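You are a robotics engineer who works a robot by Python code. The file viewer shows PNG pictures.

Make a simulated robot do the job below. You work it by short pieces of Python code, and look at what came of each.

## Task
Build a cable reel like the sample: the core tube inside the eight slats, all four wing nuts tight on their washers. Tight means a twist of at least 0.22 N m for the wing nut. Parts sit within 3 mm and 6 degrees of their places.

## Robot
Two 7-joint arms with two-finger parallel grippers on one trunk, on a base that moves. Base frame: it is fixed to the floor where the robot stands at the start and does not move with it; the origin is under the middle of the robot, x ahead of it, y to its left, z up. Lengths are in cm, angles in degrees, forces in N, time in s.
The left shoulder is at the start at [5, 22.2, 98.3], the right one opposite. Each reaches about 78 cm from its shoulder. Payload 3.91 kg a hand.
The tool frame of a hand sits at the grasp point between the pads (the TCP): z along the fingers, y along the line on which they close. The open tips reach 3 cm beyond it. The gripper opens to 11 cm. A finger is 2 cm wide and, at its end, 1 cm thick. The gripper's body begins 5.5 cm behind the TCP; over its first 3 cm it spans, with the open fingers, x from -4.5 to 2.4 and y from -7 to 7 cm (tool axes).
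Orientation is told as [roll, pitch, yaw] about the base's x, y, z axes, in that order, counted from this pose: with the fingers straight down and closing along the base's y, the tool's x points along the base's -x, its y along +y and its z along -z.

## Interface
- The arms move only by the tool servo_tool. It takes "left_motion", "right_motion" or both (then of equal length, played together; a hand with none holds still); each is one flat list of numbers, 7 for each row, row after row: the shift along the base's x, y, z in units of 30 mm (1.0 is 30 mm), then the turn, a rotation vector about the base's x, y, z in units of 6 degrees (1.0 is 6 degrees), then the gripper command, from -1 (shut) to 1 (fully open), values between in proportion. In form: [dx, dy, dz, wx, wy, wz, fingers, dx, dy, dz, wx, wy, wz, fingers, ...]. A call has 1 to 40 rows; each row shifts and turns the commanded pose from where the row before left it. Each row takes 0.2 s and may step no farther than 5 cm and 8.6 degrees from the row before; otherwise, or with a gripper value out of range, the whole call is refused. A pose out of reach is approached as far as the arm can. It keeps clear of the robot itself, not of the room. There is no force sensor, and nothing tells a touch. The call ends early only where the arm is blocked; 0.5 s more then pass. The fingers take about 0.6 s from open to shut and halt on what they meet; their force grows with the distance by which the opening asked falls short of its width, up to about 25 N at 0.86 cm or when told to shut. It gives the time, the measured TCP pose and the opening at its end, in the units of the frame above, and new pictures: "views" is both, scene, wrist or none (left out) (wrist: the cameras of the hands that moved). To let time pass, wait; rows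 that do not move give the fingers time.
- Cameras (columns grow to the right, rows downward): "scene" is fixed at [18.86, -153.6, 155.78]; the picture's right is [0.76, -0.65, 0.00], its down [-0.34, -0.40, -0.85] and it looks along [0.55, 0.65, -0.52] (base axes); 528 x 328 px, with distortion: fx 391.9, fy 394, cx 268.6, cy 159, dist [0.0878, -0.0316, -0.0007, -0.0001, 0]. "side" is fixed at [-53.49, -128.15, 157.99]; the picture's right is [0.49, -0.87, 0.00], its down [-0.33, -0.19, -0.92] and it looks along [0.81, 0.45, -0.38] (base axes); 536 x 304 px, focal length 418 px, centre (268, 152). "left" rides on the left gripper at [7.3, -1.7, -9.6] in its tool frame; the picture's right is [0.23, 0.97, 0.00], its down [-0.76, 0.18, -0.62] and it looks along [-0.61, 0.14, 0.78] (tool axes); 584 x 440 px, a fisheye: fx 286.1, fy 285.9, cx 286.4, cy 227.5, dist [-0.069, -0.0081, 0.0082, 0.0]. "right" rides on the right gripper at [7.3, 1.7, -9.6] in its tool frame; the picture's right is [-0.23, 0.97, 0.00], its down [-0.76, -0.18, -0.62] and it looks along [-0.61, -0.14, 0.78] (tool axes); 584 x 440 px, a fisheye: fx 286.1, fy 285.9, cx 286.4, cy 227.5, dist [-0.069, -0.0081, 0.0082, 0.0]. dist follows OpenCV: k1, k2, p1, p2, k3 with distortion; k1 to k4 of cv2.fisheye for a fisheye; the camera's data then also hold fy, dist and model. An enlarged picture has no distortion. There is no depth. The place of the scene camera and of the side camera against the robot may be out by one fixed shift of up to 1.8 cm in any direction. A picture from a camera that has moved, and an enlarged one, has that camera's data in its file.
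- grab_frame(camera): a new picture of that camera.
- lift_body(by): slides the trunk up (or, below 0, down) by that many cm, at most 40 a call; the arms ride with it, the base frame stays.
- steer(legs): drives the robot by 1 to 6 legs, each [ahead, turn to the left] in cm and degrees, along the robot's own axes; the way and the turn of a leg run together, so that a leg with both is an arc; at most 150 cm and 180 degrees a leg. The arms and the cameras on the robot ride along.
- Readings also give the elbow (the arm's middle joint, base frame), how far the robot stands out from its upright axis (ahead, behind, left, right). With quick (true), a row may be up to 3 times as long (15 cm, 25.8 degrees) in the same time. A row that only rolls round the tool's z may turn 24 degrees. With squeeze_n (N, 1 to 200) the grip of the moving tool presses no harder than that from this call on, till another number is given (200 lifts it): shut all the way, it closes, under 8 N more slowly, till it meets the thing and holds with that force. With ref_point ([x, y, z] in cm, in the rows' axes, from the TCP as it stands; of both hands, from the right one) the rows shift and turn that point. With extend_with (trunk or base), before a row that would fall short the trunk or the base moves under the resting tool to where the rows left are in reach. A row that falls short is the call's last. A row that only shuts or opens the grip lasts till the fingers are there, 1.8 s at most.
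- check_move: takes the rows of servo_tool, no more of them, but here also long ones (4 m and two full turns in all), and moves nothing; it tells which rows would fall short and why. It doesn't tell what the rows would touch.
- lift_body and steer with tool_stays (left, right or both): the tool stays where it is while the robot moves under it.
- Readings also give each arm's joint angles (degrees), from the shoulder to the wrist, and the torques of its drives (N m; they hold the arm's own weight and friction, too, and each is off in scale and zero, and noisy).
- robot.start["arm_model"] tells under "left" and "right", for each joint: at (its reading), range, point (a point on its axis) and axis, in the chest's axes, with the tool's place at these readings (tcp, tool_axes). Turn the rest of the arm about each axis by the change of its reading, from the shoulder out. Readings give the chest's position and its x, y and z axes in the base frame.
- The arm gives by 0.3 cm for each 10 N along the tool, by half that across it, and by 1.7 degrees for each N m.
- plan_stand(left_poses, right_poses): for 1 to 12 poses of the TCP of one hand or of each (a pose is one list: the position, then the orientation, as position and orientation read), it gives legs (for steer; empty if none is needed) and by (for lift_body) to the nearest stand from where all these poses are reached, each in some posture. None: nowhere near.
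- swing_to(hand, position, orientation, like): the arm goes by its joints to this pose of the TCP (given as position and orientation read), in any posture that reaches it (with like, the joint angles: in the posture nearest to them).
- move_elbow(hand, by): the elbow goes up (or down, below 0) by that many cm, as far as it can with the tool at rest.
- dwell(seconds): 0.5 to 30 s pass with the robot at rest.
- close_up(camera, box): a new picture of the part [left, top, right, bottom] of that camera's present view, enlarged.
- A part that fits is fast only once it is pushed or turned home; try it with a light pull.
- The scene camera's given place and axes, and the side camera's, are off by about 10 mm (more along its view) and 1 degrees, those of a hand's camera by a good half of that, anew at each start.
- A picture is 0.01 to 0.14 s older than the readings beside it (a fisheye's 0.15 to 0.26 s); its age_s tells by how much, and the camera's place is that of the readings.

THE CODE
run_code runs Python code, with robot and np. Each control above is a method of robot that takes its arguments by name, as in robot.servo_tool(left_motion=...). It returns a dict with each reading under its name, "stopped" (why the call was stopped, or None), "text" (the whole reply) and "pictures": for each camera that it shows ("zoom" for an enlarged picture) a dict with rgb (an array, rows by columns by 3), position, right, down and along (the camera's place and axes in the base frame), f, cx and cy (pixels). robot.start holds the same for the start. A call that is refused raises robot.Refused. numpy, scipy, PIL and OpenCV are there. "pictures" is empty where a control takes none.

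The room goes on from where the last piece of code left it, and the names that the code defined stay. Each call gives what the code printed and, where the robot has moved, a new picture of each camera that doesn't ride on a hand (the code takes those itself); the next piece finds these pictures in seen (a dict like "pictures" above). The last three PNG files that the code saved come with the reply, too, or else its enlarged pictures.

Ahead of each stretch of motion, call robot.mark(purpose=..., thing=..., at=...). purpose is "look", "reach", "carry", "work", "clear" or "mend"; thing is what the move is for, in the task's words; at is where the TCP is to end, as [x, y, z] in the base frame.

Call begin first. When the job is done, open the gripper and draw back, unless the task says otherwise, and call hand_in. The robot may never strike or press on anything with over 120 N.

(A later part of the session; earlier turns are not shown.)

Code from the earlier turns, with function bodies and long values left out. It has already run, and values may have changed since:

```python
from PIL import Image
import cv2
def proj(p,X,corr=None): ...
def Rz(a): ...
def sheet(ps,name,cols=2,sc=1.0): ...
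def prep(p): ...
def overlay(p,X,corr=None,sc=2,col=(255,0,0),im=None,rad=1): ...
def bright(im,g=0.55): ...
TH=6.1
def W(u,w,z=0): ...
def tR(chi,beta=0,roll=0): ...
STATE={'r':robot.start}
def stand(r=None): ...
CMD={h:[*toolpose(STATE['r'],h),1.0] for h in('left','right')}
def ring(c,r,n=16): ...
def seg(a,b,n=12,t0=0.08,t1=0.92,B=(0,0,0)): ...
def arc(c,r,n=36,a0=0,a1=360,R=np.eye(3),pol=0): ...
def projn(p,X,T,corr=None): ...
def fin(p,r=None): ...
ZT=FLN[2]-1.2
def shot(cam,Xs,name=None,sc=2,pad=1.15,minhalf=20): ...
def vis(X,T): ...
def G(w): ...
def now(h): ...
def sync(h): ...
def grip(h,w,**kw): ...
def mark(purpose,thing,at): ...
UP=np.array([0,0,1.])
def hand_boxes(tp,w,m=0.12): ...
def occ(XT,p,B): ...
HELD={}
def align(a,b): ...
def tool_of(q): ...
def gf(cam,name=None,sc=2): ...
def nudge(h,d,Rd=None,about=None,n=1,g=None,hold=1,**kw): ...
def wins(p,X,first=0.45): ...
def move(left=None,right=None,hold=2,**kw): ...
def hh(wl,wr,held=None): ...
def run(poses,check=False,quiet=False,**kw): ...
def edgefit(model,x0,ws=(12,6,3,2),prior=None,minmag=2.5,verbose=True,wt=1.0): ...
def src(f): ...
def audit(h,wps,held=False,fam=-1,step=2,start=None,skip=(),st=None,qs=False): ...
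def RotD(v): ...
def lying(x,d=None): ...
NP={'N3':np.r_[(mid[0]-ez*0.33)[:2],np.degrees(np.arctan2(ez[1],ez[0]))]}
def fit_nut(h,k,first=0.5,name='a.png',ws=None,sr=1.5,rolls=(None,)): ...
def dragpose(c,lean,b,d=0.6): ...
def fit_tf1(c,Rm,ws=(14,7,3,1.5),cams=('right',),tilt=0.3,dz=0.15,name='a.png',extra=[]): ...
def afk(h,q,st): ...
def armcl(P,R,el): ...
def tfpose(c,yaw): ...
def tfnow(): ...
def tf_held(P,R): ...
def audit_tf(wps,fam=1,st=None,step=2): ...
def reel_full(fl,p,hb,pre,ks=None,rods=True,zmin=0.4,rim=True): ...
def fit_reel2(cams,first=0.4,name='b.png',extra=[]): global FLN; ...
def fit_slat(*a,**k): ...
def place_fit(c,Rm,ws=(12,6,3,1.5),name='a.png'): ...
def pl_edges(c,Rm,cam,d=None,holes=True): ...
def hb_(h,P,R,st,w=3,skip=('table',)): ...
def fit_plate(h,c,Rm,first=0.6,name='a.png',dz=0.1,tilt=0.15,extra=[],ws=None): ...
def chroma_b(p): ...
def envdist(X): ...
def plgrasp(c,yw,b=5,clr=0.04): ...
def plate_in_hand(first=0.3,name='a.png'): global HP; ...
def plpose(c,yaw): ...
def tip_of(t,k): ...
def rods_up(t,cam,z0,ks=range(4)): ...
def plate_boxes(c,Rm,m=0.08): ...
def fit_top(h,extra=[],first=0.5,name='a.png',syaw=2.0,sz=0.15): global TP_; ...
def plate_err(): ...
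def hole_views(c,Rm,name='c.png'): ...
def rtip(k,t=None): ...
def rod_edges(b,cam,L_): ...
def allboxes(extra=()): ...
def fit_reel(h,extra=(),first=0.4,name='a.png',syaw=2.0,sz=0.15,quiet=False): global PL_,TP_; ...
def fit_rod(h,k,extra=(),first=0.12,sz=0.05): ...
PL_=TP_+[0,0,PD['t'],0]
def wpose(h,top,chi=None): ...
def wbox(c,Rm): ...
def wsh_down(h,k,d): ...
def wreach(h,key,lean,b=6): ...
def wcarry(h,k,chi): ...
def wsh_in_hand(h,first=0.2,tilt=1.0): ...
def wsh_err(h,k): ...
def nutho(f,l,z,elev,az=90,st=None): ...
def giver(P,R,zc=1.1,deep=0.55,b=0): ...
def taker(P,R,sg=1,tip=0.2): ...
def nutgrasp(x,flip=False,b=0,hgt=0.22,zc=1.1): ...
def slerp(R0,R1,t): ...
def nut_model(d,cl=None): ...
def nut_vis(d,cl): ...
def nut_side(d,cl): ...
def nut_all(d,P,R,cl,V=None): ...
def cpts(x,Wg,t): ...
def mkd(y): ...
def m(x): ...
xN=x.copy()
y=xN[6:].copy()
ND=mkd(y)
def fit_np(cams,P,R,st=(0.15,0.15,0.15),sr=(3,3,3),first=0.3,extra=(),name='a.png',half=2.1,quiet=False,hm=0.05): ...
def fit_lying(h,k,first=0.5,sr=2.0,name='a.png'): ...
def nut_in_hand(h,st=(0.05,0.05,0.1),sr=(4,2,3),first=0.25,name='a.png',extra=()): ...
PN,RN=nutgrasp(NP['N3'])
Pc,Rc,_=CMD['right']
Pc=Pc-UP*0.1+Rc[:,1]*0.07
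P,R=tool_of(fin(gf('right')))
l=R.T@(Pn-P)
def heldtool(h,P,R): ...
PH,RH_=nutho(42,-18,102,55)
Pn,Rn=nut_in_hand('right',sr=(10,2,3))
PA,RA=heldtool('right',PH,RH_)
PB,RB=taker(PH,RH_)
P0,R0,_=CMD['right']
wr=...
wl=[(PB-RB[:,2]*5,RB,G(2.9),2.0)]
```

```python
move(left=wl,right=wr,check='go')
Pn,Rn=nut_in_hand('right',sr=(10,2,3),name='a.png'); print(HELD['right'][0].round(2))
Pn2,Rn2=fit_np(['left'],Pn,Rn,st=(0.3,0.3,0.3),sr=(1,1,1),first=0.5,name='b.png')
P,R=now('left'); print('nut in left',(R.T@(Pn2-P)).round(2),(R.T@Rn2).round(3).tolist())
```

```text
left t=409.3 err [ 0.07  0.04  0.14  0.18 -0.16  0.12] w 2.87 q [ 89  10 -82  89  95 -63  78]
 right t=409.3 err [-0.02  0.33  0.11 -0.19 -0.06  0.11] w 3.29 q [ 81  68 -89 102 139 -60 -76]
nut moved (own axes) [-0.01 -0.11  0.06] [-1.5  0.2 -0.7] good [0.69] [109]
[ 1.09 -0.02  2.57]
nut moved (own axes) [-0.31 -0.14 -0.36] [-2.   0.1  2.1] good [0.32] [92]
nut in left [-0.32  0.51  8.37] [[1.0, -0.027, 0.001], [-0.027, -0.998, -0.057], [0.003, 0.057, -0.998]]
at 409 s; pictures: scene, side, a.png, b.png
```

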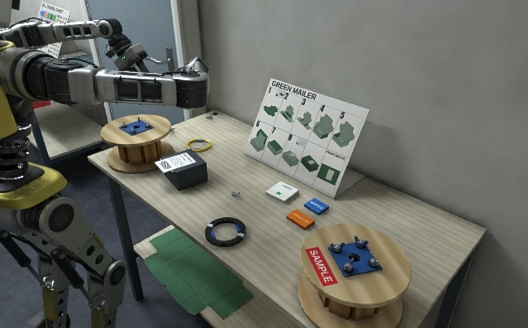

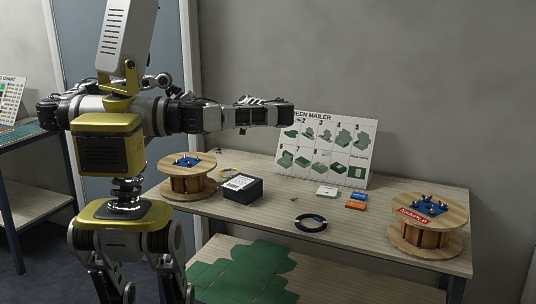

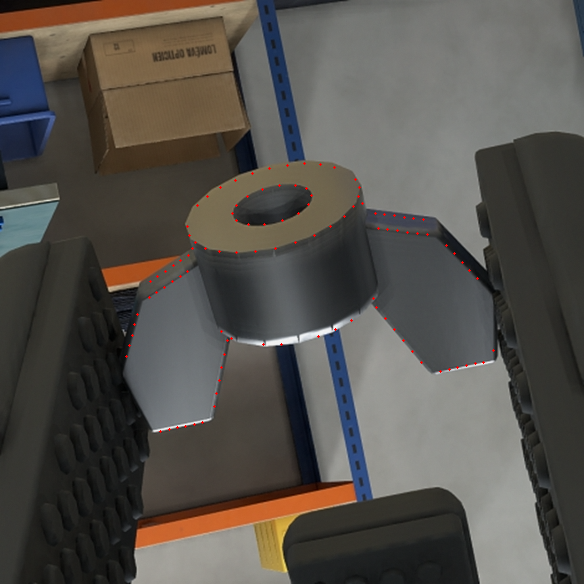

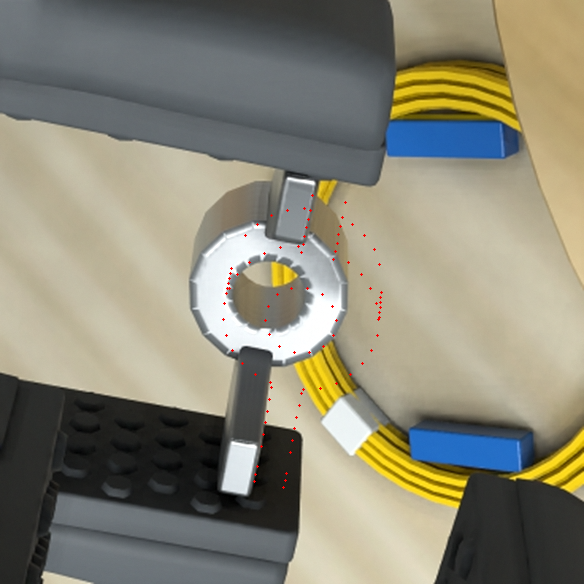

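```python
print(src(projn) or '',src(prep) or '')
def coarse(p,X,T,c,span=0.7,sat=25):
    """shift (world, across the ray) that best lays the model's edges on the picture's"""
    uv,nn,_=projn(p,X,T,None); k=T[:,6]>0; uv,nn=uv[k],nn[k]; g=cv2.GaussianBlur(p['rgb'].astype(np.float32),(0,0),2.0)
    gx=cv2.Sobel(g,cv2.CV_32F,1,0)/8; gy=cv2.Sobel(g,cv2.CV_32F,0,1)/8; dep=(c-p['position'])@p['along']; s=p['f']/dep; H_,W_=g.shape[:2]; best=(-1,0,0)
    for du in np.arange(-span*s,span*s,2.0):
        for dv in np.arange(-span*s,span*s,2.0):
            u=np.clip(np.round(uv[:,0]+du).astype(int),0,W_-1); v=np.clip(np.round(uv[:,1]+dv).astype(int),0,H_-1)
            a=np.linalg.norm(gx[v,u]*nn[:,:1]+gy[v,u]*nn[:,1:],axis=1); b=np.linalg.norm(-gx[v,u]*nn[:,1:]+gy[v,u]*nn[:,:1],axis=1)
            sc=np.tanh(np.maximum(a-1.5*b,0)/sat*4).mean()
            if sc>best[0]: best=(sc,du,dv)
    print('coarse',np.round(best,2)); return (np.array(p['right'])*best[1]+np.array(p['down'])*best[2])/s
def find_nut(h,P,R,span=0.7,extra=()):
    p=shot(h,ring(P+R[:,2],2.4),minhalf=40); hb=sum([hand_boxes(now(q),STATE['r'][q+'_width'],0.05) for q in('left','right')],[])+list(extra)
    X,T=occ(nut_all(ND,P,R,R.T@(p['position']-P)),p,hb); return P+coarse(p,X,T,P+R[:,2],span)
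HELD['right']=(np.array([1.13,-0.005,2.49]),HELD['right'][1])
P,R=tool_of(fin(gf('right'))); Pn,Rn=P+R@HELD['right'][0],R@HELD['right'][1]
Pn2=find_nut('left',Pn,Rn); Pn2,Rn2=fit_np(['left'],Pn2,Rn,st=(0.1,0.1,0.1),sr=(1,1,1),first=0.1,name='b.png')
P,R=now('left'); print('shift',(Rn.T@(Pn2-Pn)).round(2),'nut in left',(R.T@(Pn2-P)).round(2),(R.T@Rn2).round(3).tolist())
```

```text
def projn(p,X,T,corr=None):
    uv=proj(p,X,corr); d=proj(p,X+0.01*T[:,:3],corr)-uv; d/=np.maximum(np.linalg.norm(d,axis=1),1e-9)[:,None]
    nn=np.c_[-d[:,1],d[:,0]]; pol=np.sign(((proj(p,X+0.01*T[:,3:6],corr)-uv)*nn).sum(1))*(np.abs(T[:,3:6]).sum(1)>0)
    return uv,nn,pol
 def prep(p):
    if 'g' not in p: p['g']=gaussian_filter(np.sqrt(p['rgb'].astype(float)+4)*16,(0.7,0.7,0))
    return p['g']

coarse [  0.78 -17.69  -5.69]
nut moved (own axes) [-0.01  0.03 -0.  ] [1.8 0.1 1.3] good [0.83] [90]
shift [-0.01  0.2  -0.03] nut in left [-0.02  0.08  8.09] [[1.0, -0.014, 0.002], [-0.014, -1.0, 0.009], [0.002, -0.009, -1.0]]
at 409 s; pictures: b.png
```

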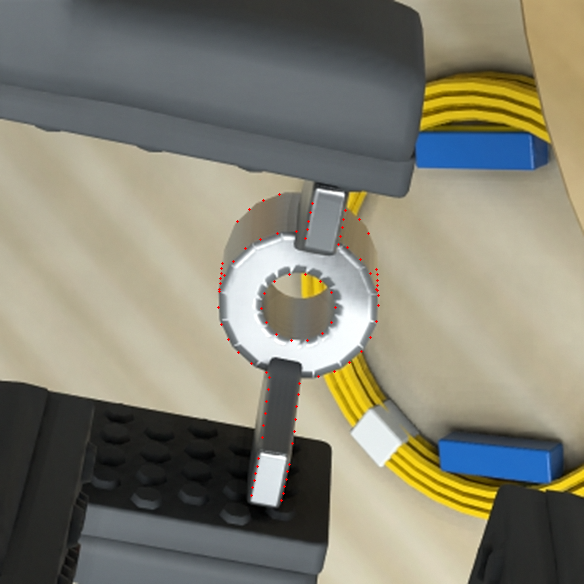

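```python
PB,RB=taker(Pn2,Rn2,tip=0.2); sync('left'); mark('reach','wing nut',PB)
move(left=[(PB-RB[:,2]*2.5,RB,None,2.5),(PB,RB,None,1.3)],smooth=2)
def ho_look(first=0.15):
    P,R=tool_of(fin(gf('right'))); Pn,Rn=P+R@HELD['right'][0],R@HELD['right'][1]
    Pn2=find_nut('left',Pn,Rn,0.5); Pn2,Rn2=fit_np(['left'],Pn2,Rn,st=(0.1,0.1,0.1),sr=(1.5,1,1),first=0.1,name=None); im=STATE['nutims'][0]
    P,R=tool_of(fin(gf('left'))); l=R.T@(Pn2-P); print('shift',(Rn.T@(Pn2-Pn)).round(2),'nut in left',l.round(2),(R.T@Rn2).round(3).tolist())
    p=shot('right',ring(Pn+Rn[:,2],2.6),minhalf=40); w=STATE['r']['left_width']; Q=P+(Pn-Pn2); X=[]
    for s in(-1,1):
        for y in(w/2,w/2+1):
            c=[Q+R@[a,s*y,z] for a,z in((-1,0.7),(-1,3),(1,3),(1,0.7))]; X+=[seg(c[i],c[i+1],10,0,1)[0] for i in range(3)]
    sheet([im,overlay(p,np.concatenate(X),None,1)],'b.png'); return Pn2,Rn2,l
Pn2,Rn2,l=ho_look()
```

```text
left t=410.6 err [-0.08  0.15 -0.18 -0.11 -0.11 -0.3 ] w 2.87 q [ 85   5 -85  85  91 -59  78]
coarse [  0.79 -11.19  -9.19]
nut moved (own axes) [-0.1   0.02 -0.14] [2.  0.1 1.3] good [0.83] [81]
shift [-0.06  0.14 -0.19] nut in left [-0.07 -0.18  3.3 ] [[1.0, -0.004, 0.001], [-0.004, -1.0, 0.001], [0.001, -0.001, -1.0]]
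at 411 s; pictures: scene, side, b.png
```

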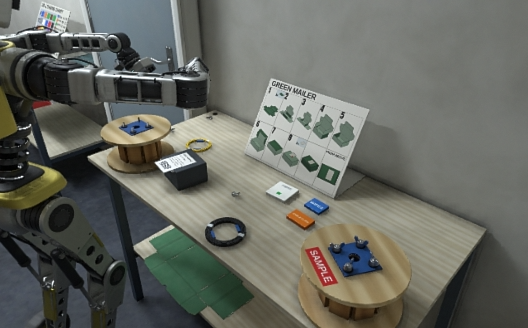

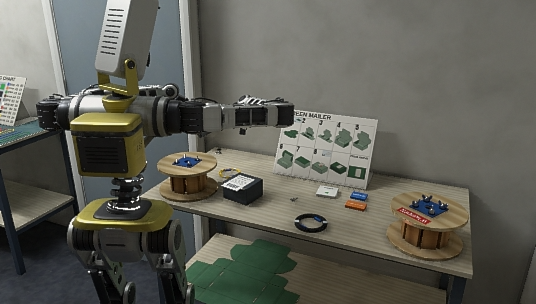

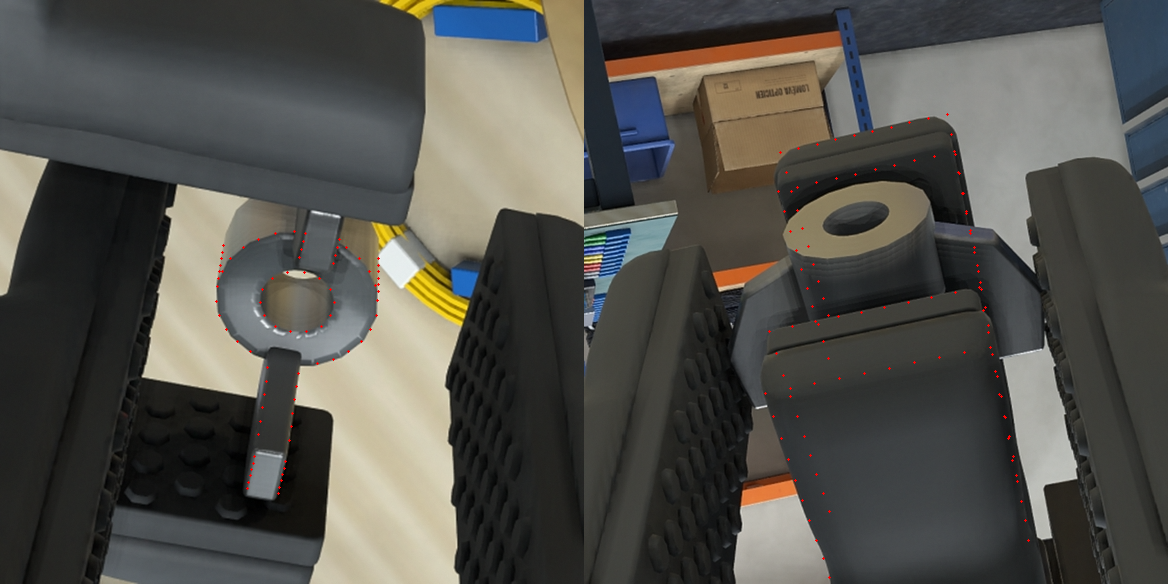

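```python
def ho_pass(l,Rn2,wopen=4.8):
    Pc,Rc,_=CMD['left']; d=np.array([l[0],l[1],np.clip(l[2]-3.22,-0.3,0.3)]); Pc=Pc+Rc@d
    run({'left':[(Pc,Rc,G(2.3)),(Pc,Rc,G(1.7))]+[(Pc,Rc,-1)]*3}); w=STATE['r']['left_width']; assert 1.25<w<1.6,w
    HELD['left']=(l-d,now('left')[1].T@Rn2); mark('clear','wing nut',CMD['right'][0]-CMD['right'][1][:,2]*6); grip('right',wopen,quiet=True)
    Pn,Rn=nut_in_hand('left',st=(0.1,0.05,0.1),sr=(1,3,3)); print(HELD['left'][0].round(2),HELD['left'][1].round(3).tolist(),STATE['r']['left_width'])
ho_pass(np.array([-0.04,-0.18,3.24]),Rn2)
```

```text
left t=411.8 err [-0.21  0.   -0.17 -0.08 -0.03 -0.27] w 1.37 q [ 85   5 -85  85  91 -59  78]
nut moved (own axes) [-0.12  0.02  0.02] [ 2.2  0.  -0. ] good [0.69] [78]
[-0.12 -0.02  3.2 ] [[1.0, -0.003, 0.002], [-0.003, -0.999, 0.04], [0.002, -0.04, -0.999]] 1.37
at 412 s; pictures: scene, side, a.png
```

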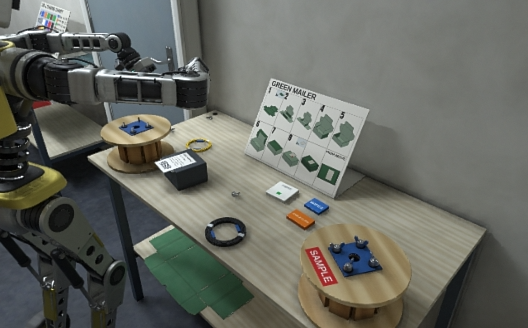

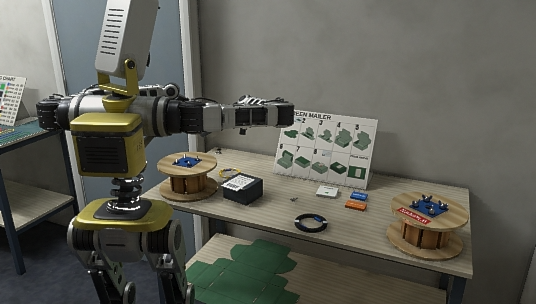

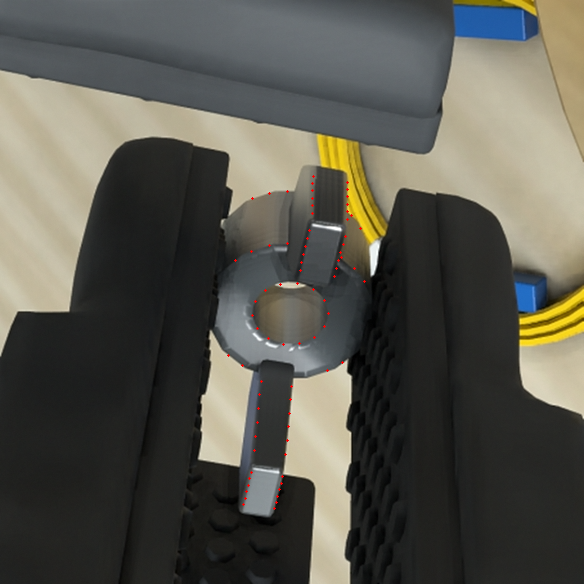

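```python
def cross_look():
    P,R=tool_of(fin(gf('left'))); Pn,Rn=P+R@HELD['left'][0],R@HELD['left'][1]
    Pr=find_nut('right',Pn,Rn,0.5); Pr,Rr=fit_np(['right'],Pr,Rn,st=(0.1,0.1,0.1),sr=(1,1,1),first=0.1,name=None); print('seen from the right',(Rn.T@(Pr-Pn)).round(2))
    p=shot('right',ring(Pr+Rn[:,2]*0.6,2.0),minhalf=30); w=STATE['r']['left_width']; Q=P+(Pr-Pn); X=[]
    for s in(-1,1):
        for y in(w/2,w/2+1):
            c=[Q+R@[a,s*y,z] for a,z in((-1,0.7),(-1,3),(1,3),(1,0.7))]; X+=[seg(c[i],c[i+1],10,0,1)[0] for i in range(3)]
    Image.fromarray(overlay(dict(p,rgb=bright(p['rgb'],.7)),np.r_[np.concatenate(X),arc(Pr,0.72,20,R=Rr)[0]],None,2,rad=2)).save('b.png')
cross_look()
st=stand()
for k in(1,2,3):
    print(k,[hb_('left',rtip(k)+UP*3.3,tR(c),st,3,skip=('table','rods','top')) for c in(285,200,100,-40)])
```

```text
coarse [ 0.79 -0.26  7.74]
nut moved (own axes) [-0.03 -0.17  0.08] [-1.2  0.6 -0.5] good [0.63] [86]
seen from the right [-0.05 -0.12  0.13]
1 ["9 (3.0, 'slats') [ 124  -14 -131   97  132  -45  158]", "24 (3.0, 'slats') [ 81   3 -90  97  81 -91  87]", "24 (3.0, 'slats') [ 81   3 -90  97  81 -91 -13]", "20 (3.0, 'slats') [  93    2 -101   97   92  -79 -152]"]
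2 ["4 (3.0, 'slats') [ 118  -19 -123   88  125  -53  166]", "15 (3.0, 'slats') [ 83  -8 -92  88  83 -89  90]", "15 (3.0, 'slats') [ 83  -8 -92  88  83 -89 -10]", "15 (3.0, 'slats') [  83   -8  -92   88   83  -89 -150]"]
3 ["9 (3.0, 'slats') [ 78 -13 -85  71  76 -94 162]", "10 (3.0, 'slats') [ 83 -13 -90  71  83 -89  78]", "10 (3.0, 'slats') [ 83 -13 -90  71  83 -89 -22]", "10 (3.0, 'slats') [  87  -13  -96   71   89  -84 -162]"]
at 412 s; pictures: b.png
```

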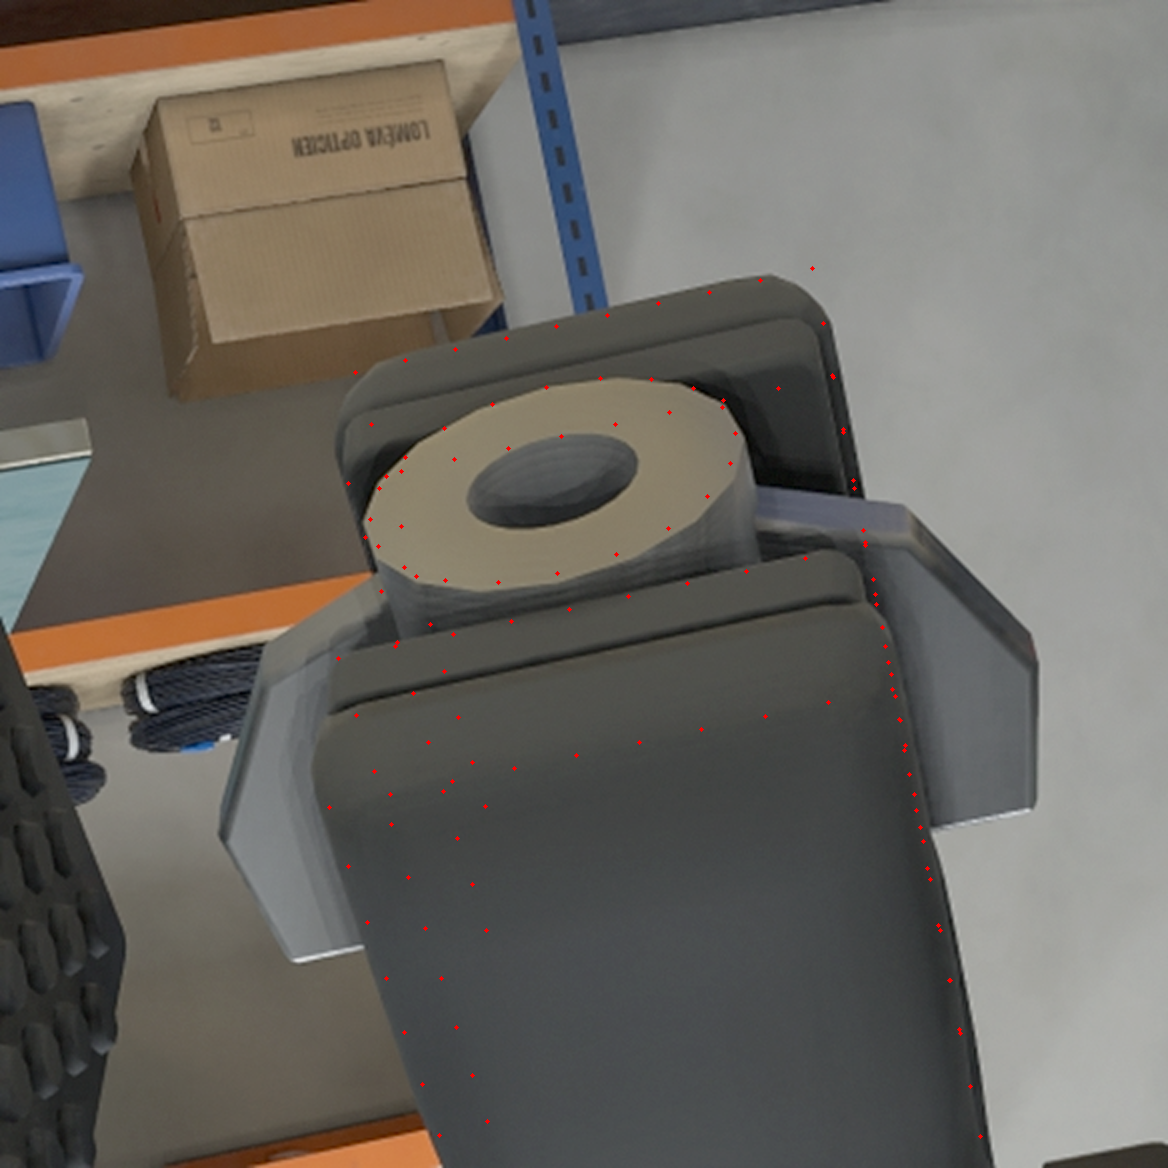

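```python
HELD['left']=(np.array([-0.13,0.0,3.2]),np.diag([1.,-1,-1]))
def onrod(k,gap,chi,h='left'):
    R=tR(chi); l,Rl=HELD[h]; R=align(R@Rl[:,2],UP)@R; return rtip(k)+UP*gap-R@l,R
P1,R1=onrod(1,0.5,262); PL0,RL0,_=CMD['left']; P0,R0,_=CMD['right']
wl=[(PL0+1e-3,None,None,0.0005),(PL0*0.5+P1*0.5+UP*2,slerp(RL0,R1,0.55),None),(P1+UP*1.5,R1,None),(P1,R1,None,1.2)]
PN,RN=nutgrasp(NP['N4'],hgt=0.05)
wr=[(P0-R0[:,2]*6,None,None,3),(W(22,-42,101),slerp(R0,RN,0.45),G(4.4)),(PN+UP*9,RN,None),(PN+UP*3,RN,None,3.0)]
audit('left',wl,qs=True); audit('right',wr,qs=True); hh(wl,wr); ok=move(left=wl,right=wr,check=True)
```

```text
left 27/8.1[ 88 -62  79] 27/8.1[ 88 -62  79] 27/7.7[ 86 -64  84] 27/6.8[ 81 -71 100] 26/6.1[ 79 -80 117] 25/4.6[ 78 -89 131] 22/2.7ro[ 81 -92 144] 22/1.0ro[ 82 -91 150] 22/0.7ro[ 82 -91 150]
right 31/9.1[133 -66 -72] 30/12.5[133 -72 -71] 33/12.3[131 -71 -63] 37/12.3[122 -72 -51] 22/10.9[116 -71 -41] 24/9.0[109 -71 -30] 20/8.3[ 99 -75 -17] 20/7.5[ 92 -76  -5] 17/8.8[ 85 -78   6] 14/8.2[ 83 -75  15] 18/4.1[ 80 -71  16] 16/3.1ta[ 82 -66  17]
hand-hand [1.2, 3.4, 7.7, 12.9, 18.0, 19.9, 22.1, 25.1, 28.2, 30.2, 31.4]
24 rows: every row is in reach
at 412 s; pictures: scene, side
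```

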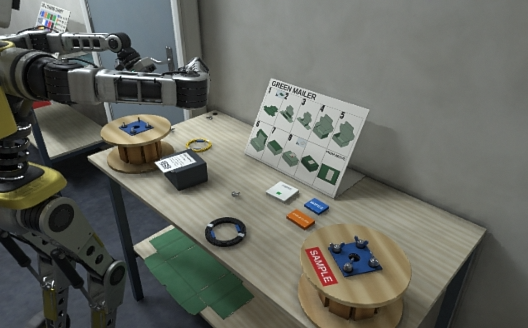

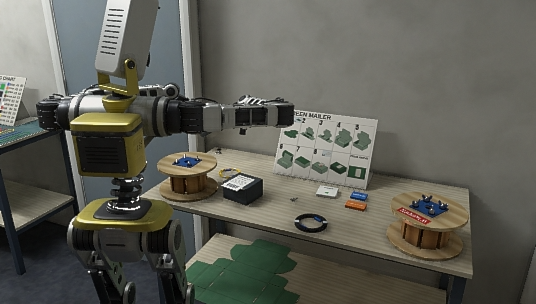

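```python
def nbox(P,R): return [(P+R[:,2]*0.47,R@Rz(a),np.array([0.8,0.35,0.5])) for a in(0,45,90,135)]+[(P+R[:,2]*1.1,R,np.array([1.8,0.25,0.85]))]
def heldnut(h='left'):
    P,R=tool_of(fin(gf(h))); return P+R@HELD[h][0],R@HELD[h][1]
def nut_err(k,h='left',first=0.4,sz=0.06):
    Pn,Rn=heldnut(h); PL_[2]=92.31; fit_reel(h,nbox(Pn,Rn),name='a.png',sz=sz,first=first); d=rtip(k)-Pn; print('tip-bore',d.round(3),'tilt',np.degrees(Rn[:2,2]).round(1))
    p=shot(h,np.r_[ring(Pn+Rn[:,2],1.5),ring(rtip(k)-UP*1.4,1.1)],minhalf=40); X,T=nut_all(ND,Pn,Rn,Rn.T@(p['position']-Pn))
    Image.fromarray(overlay(dict(p,rgb=bright(p['rgb'],.7)),np.r_[vis(X,T),arc(rtip(k),0.2,16)[0],arc(rtip(k)-UP*1.42,0.3,16)[0]],None,2)).save('b.png'); return d
mark('carry','wing nut',P1-UP*0.6)
move(left=wl,right=wr,check='go')
d=nut_err(1,first=0.6)
```

```text
left t=417.3 err [-0.2   0.04 -0.17 -0.43 -0.08  0.1 ] w 1.37 q [ 92   2 -99  97  90 -81 151]
 right t=417.3 err [0.08 0.2  0.03 0.21 0.28 0.05] w 4.41 q [ 62  93 -95  93  90 -58  17]
edges ['101/101/101 m0.28']
reel [ 67.09 -25.15  92.25   6.45] moved [-0.04  0.14 -0.06  0.03]
tip-bore [ 0.161  0.126 -0.348] tilt [-0.1  0.4]
at 417 s; pictures: scene, side, a.png, b.png
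```

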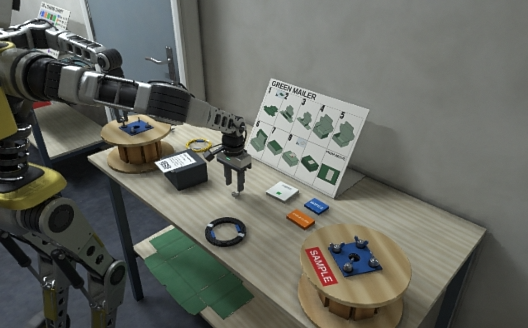

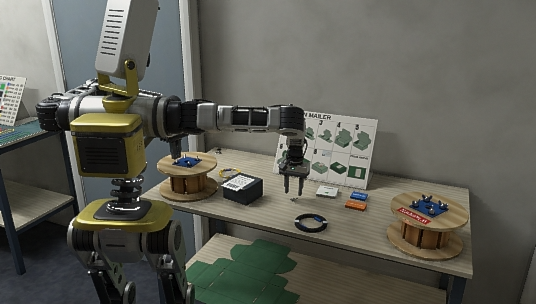

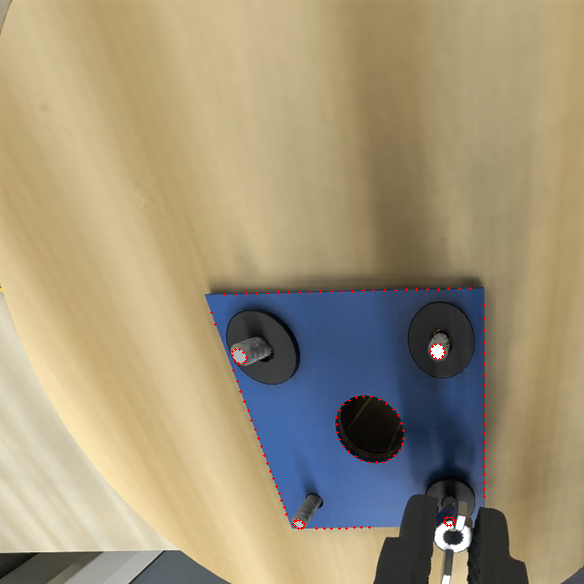

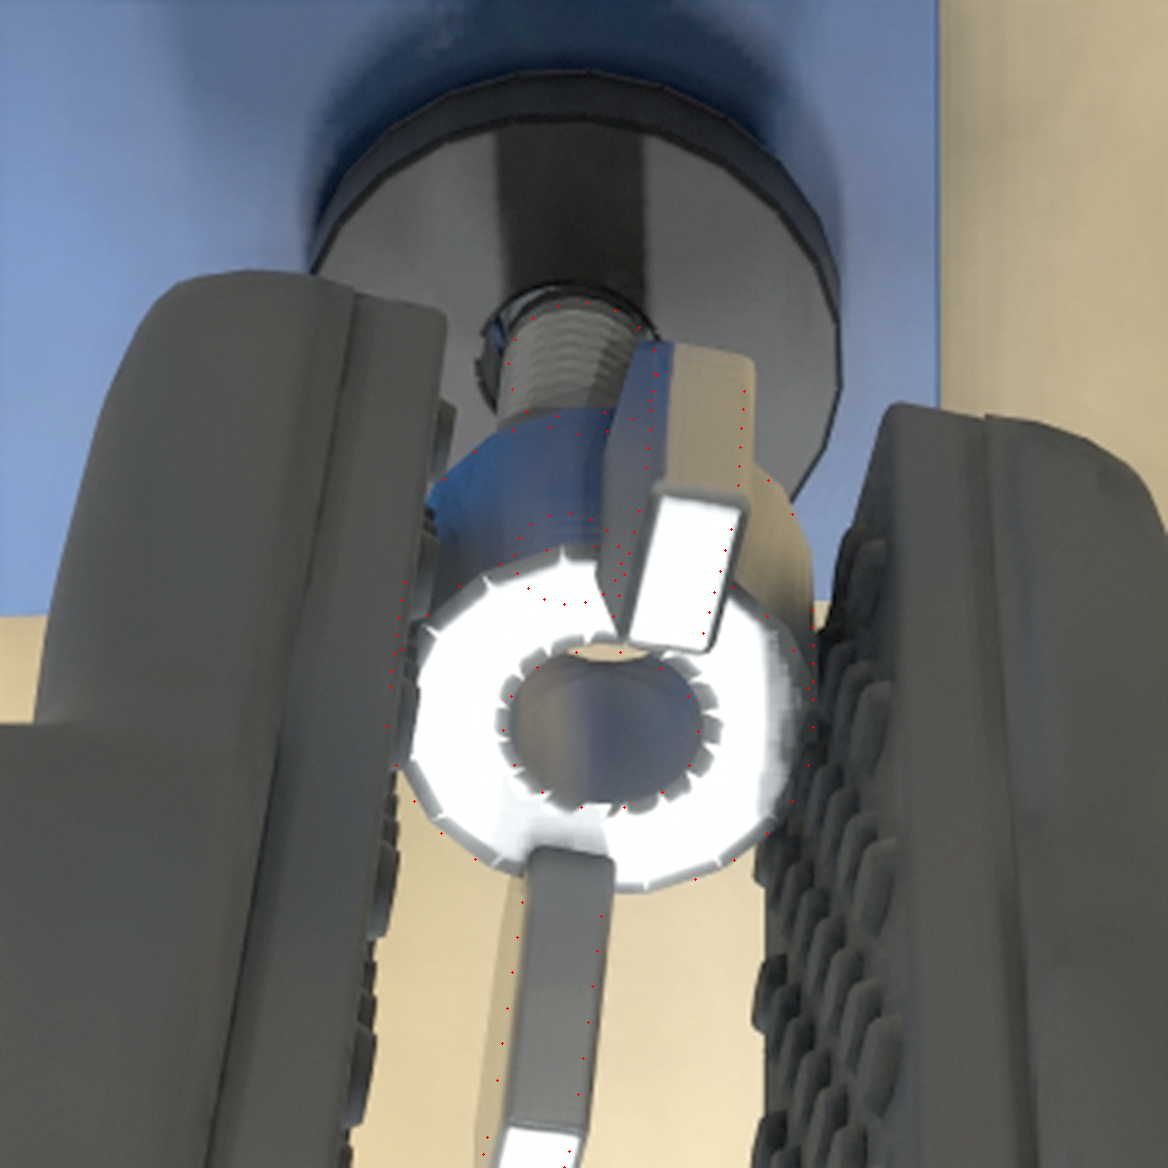

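```python
HELD['left']=(np.array([-0.13,0.025,3.2]),np.diag([1.,-1,-1]))
Pn,Rn=heldnut(); d=rtip(1)-Pn; print(d)
nudge('left',d+UP*0.05,n=1,hold=2); d=nut_err(1,first=0.2); print(STATE['r']['left_joint torques'])
```

```text
[ 0.186  0.123 -0.348]
 left t=418.0 err [-0.05  0.02 -0.15 -0.38 -0.11  0.15] w 1.37 q [ 91   2 -99  96  90 -80 150]
edges ['96/98/98 m0.18']
reel [ 67.15 -25.14  92.29   6.47] moved [ 0.06  0.01 -0.02  0.02]
tip-bore [-0.089  0.023 -0.028] tilt [-0.1  0.4]
[9.0, -0.79, 8.2, 1.37, 0.05, 0.06, 0.02]
at 418 s; pictures: scene, side, a.png, b.png
```

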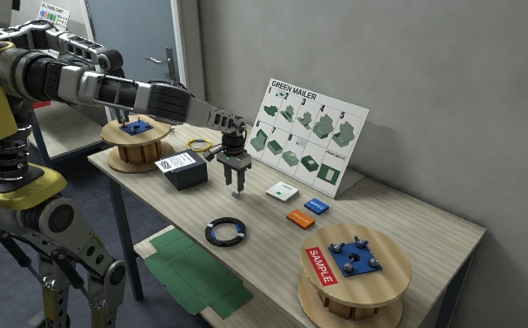

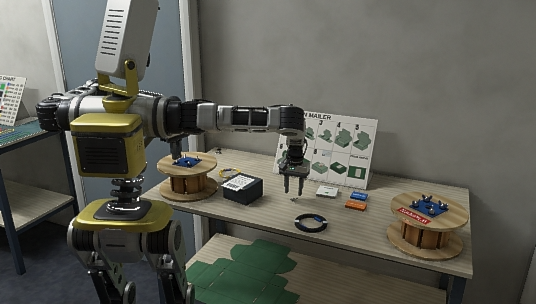

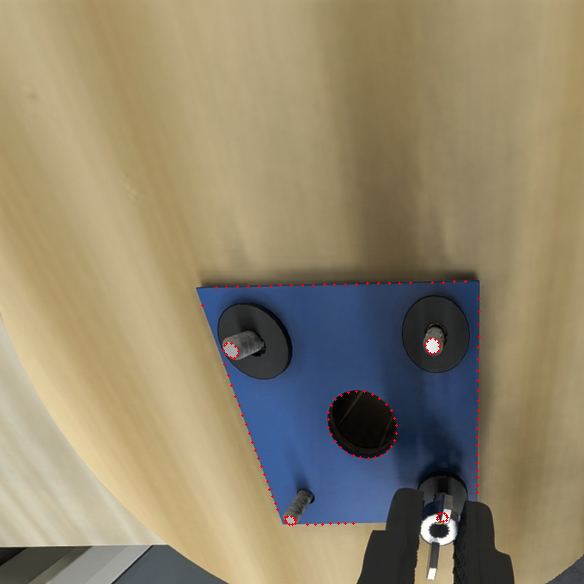

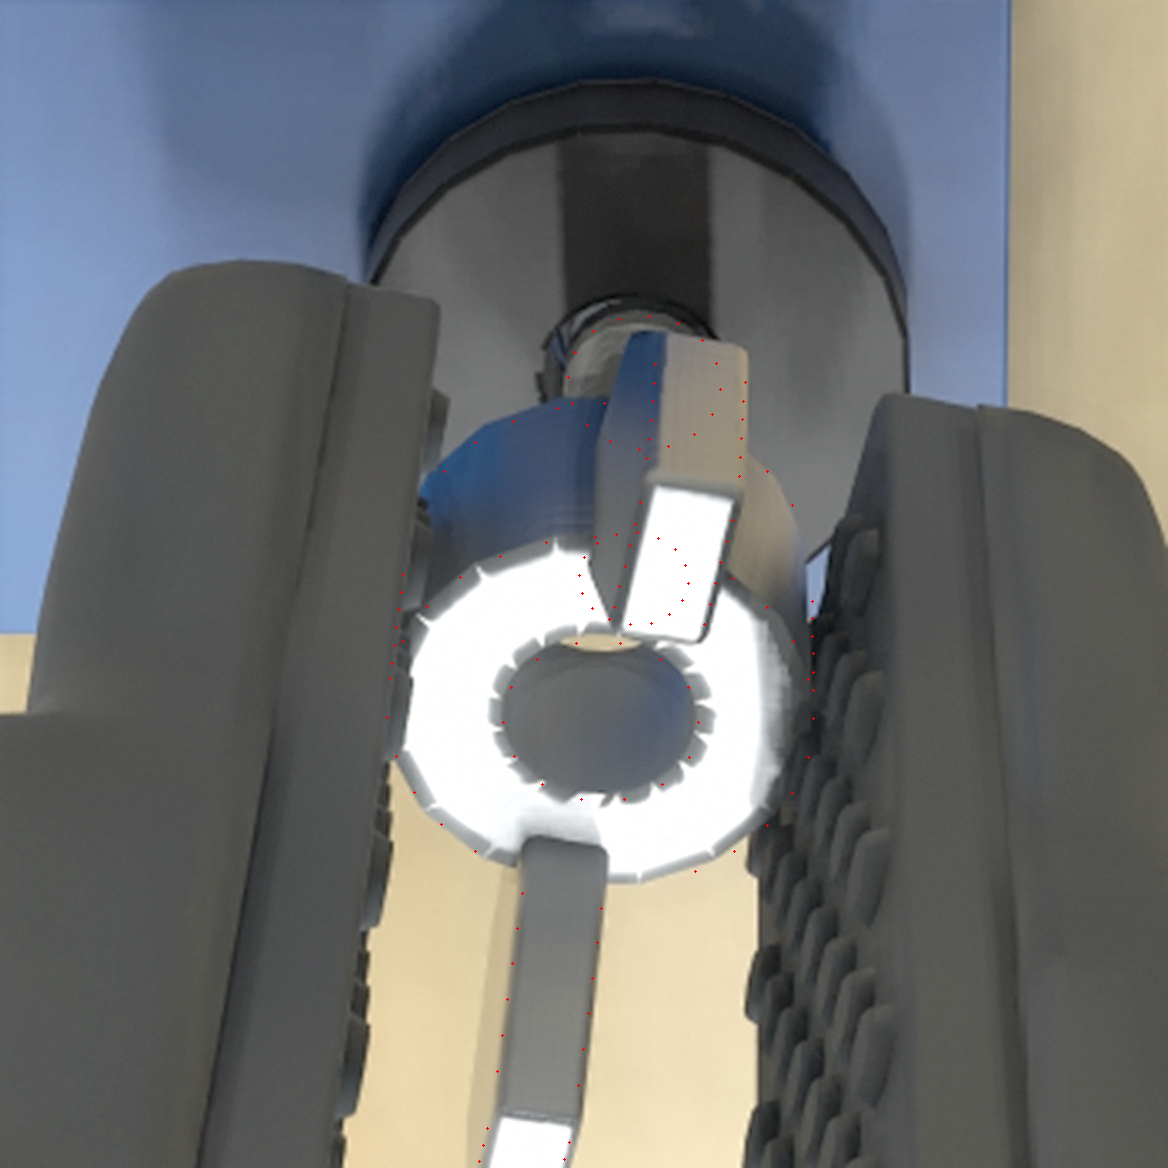

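```python
HELD['left']=(np.array([-0.13,0.015,3.2]),np.diag([1.,-1,-1]))
mark('work','wing nut',CMD['left'][0]-UP*0.4)
nudge('left',[-0.07,0.02,-0.33],n=1,hold=2); d=nut_err(1,first=0.2); print(STATE['r']['left_joint torques'])
```

```text
left t=418.7 err [-0.09 -0.02  0.07 -0.33 -0.03  0.15] w 1.37 q [ 91   2 -99  96  90 -80 150]
edges ['99/100/100 m0.16']
reel [ 67.03 -25.16  92.26   6.49] moved [-0.12 -0.02 -0.05  0.02]
tip-bore [-0.112  0.022  0.061] tilt [-0.   0.3]
[8.12, -0.52, 6.76, 0.99, -0.01, 0.22, 0.01]
at 419 s; pictures: scene, side, a.png, b.png
```

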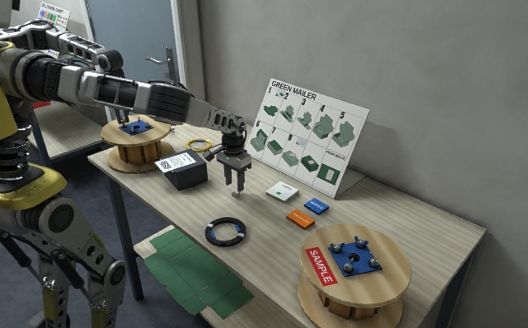

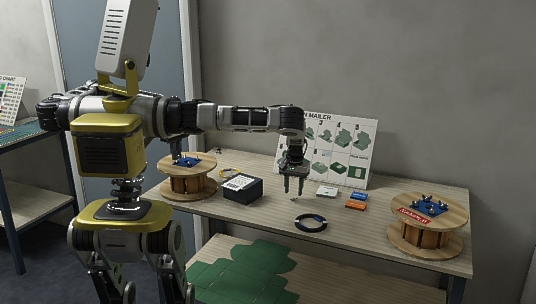

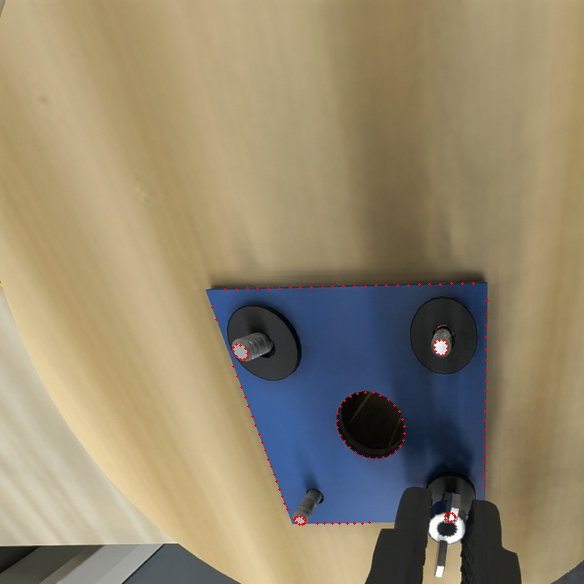

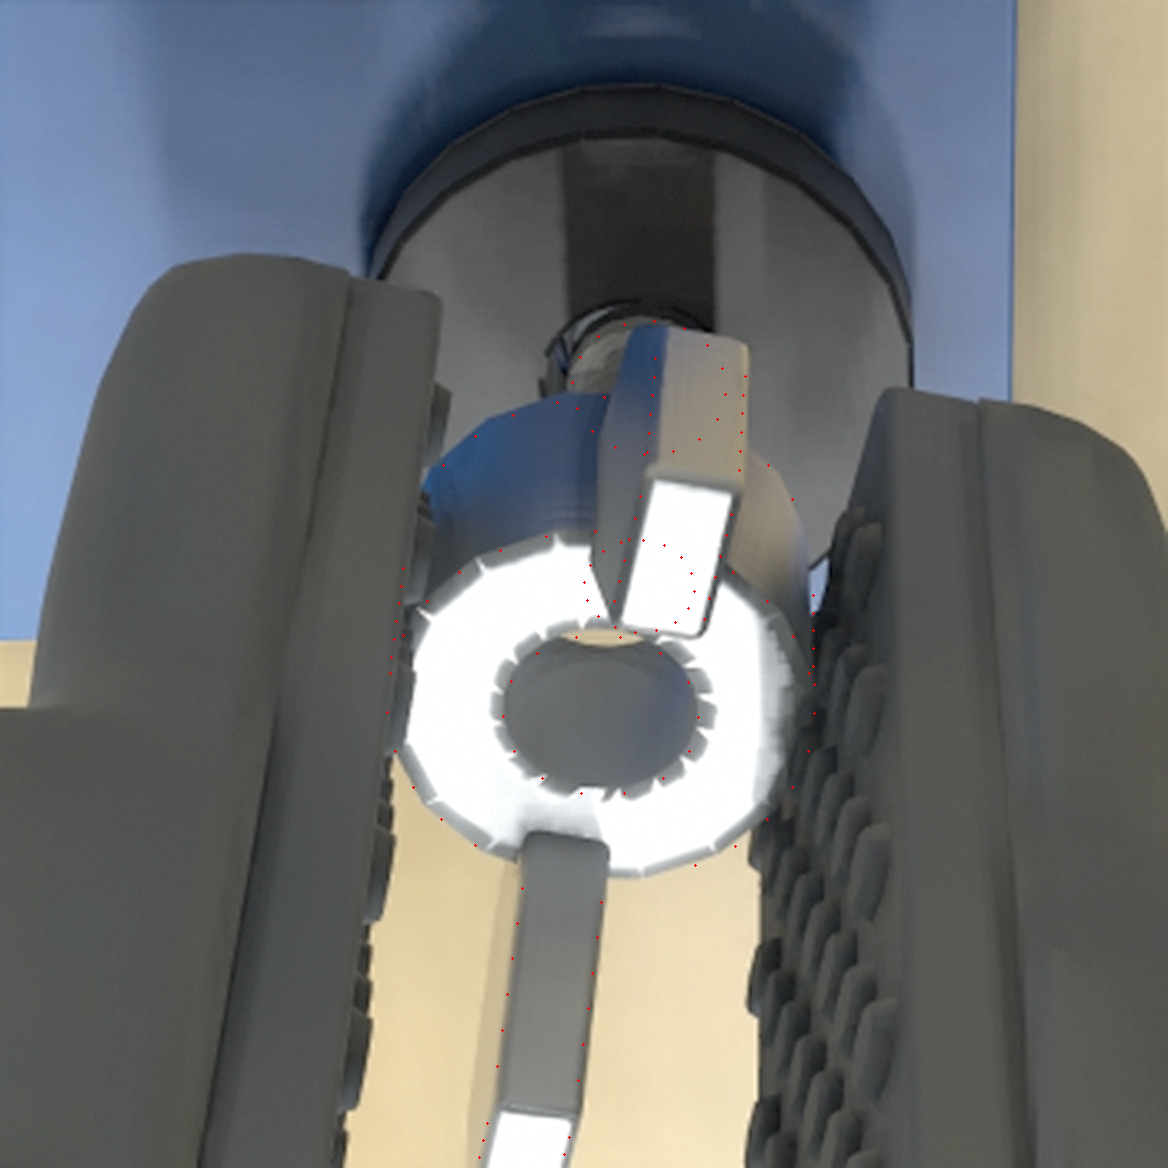

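```python
nudge('left',[-0.14,0.02,0.08],n=1,hold=2); d=nut_err(1,first=0.2); print(STATE['r']['left_joint torques'])
```

```text
left t=419.4 err [-0.17 -0.02 -0.28 -0.36 -0.06  0.05] w 1.37 q [ 91   2 -99  97  90 -80 150]
edges ['99/99/99 m0.22']
reel [ 66.97 -25.14  92.23   6.43] moved [-0.06  0.01 -0.08 -0.06]
tip-bore [0.048 0.03  0.284] tilt [-0.1  0.4]
[9.24, -0.17, 8.22, 1.34, 0.18, 0.01, 0.01]
at 419 s; pictures: scene, side, a.png, b.png
```

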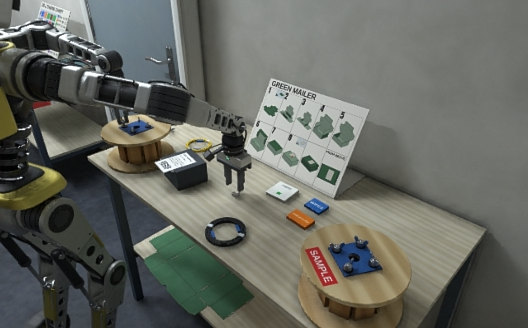

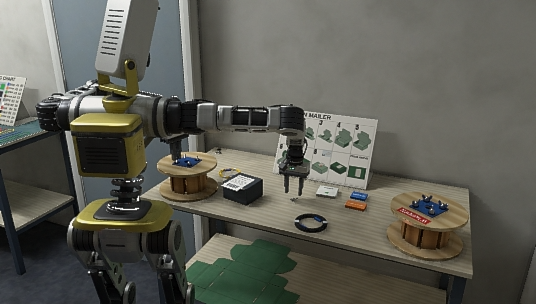

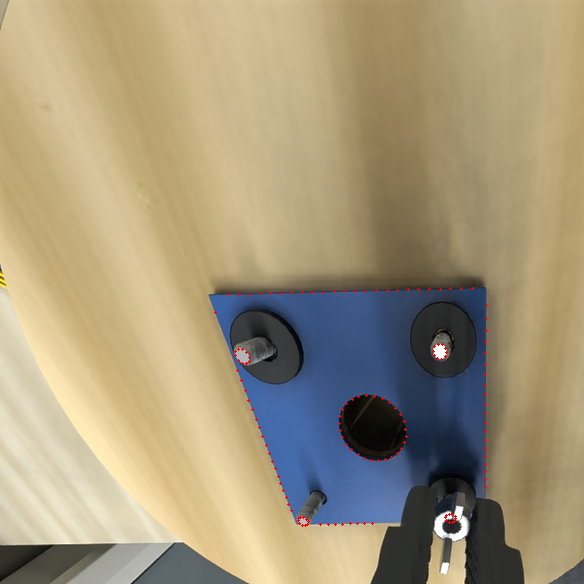

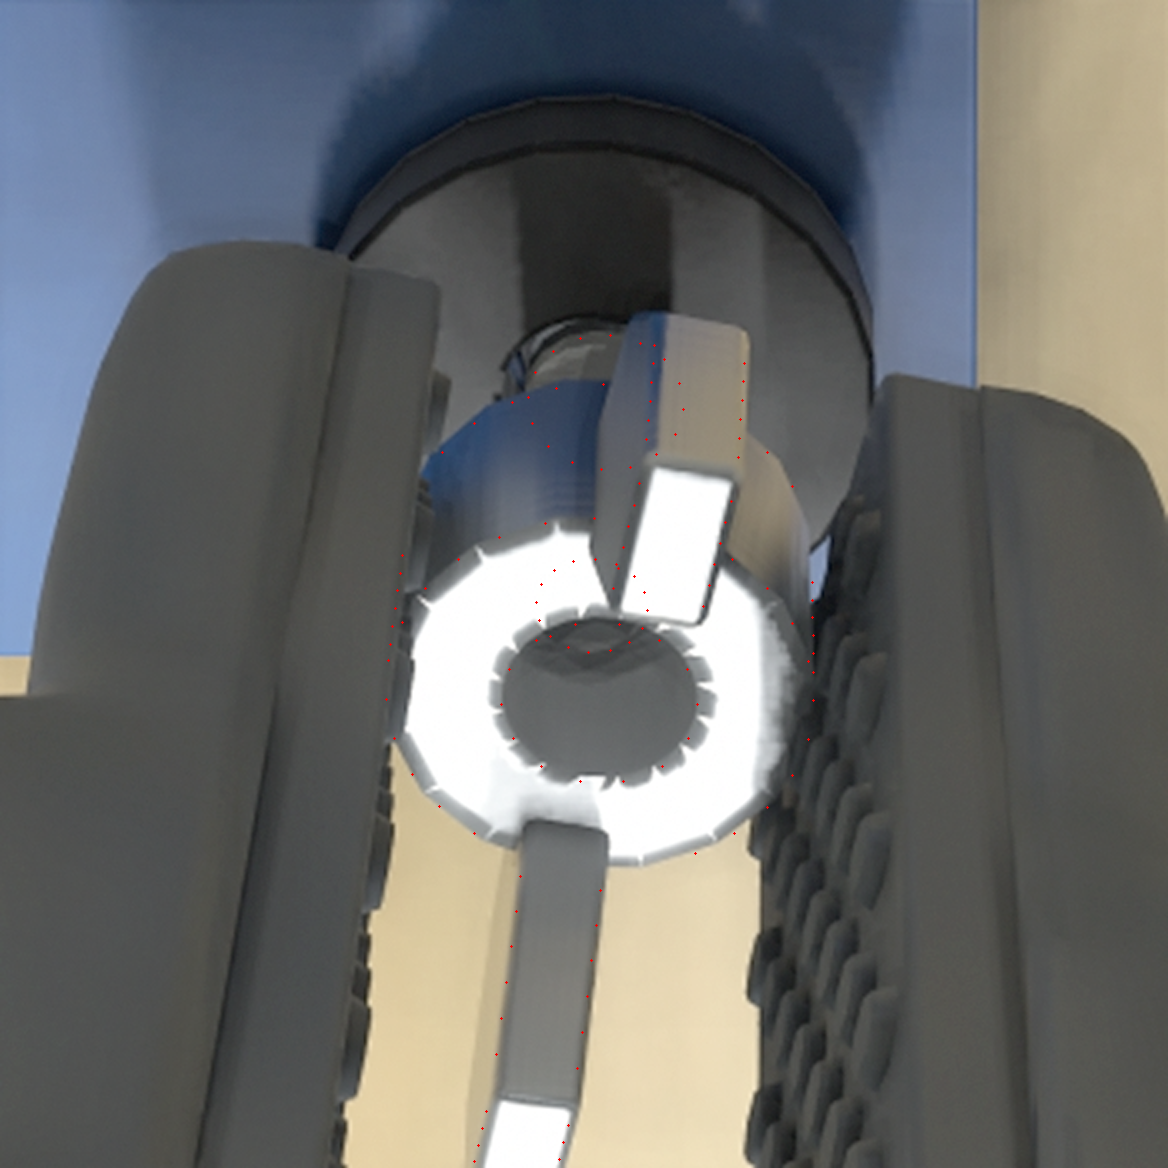

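```python
nudge('left',[0.04,0.02,-0.25],n=1,hold=2); d=nut_err(1,first=0.2); print(STATE['r']['left_joint torques'])
```

```text
left t=420.1 err [-0.12  0.03 -0.31 -0.37 -0.06  0.07] w 1.37 q [  90    2 -100   97   89  -80  150]
edges ['96/98/98 m0.16']
reel [ 66.99 -25.17  92.24   6.38] moved [ 0.02 -0.02 -0.07 -0.04]
tip-bore [-0.01  -0.066  0.587] tilt [-0.1  0.4]
[9.11, -0.47, 8.2, 1.31, 0.04, 0.07, 0.02]
at 420 s; pictures: scene, side, a.png, b.png
```

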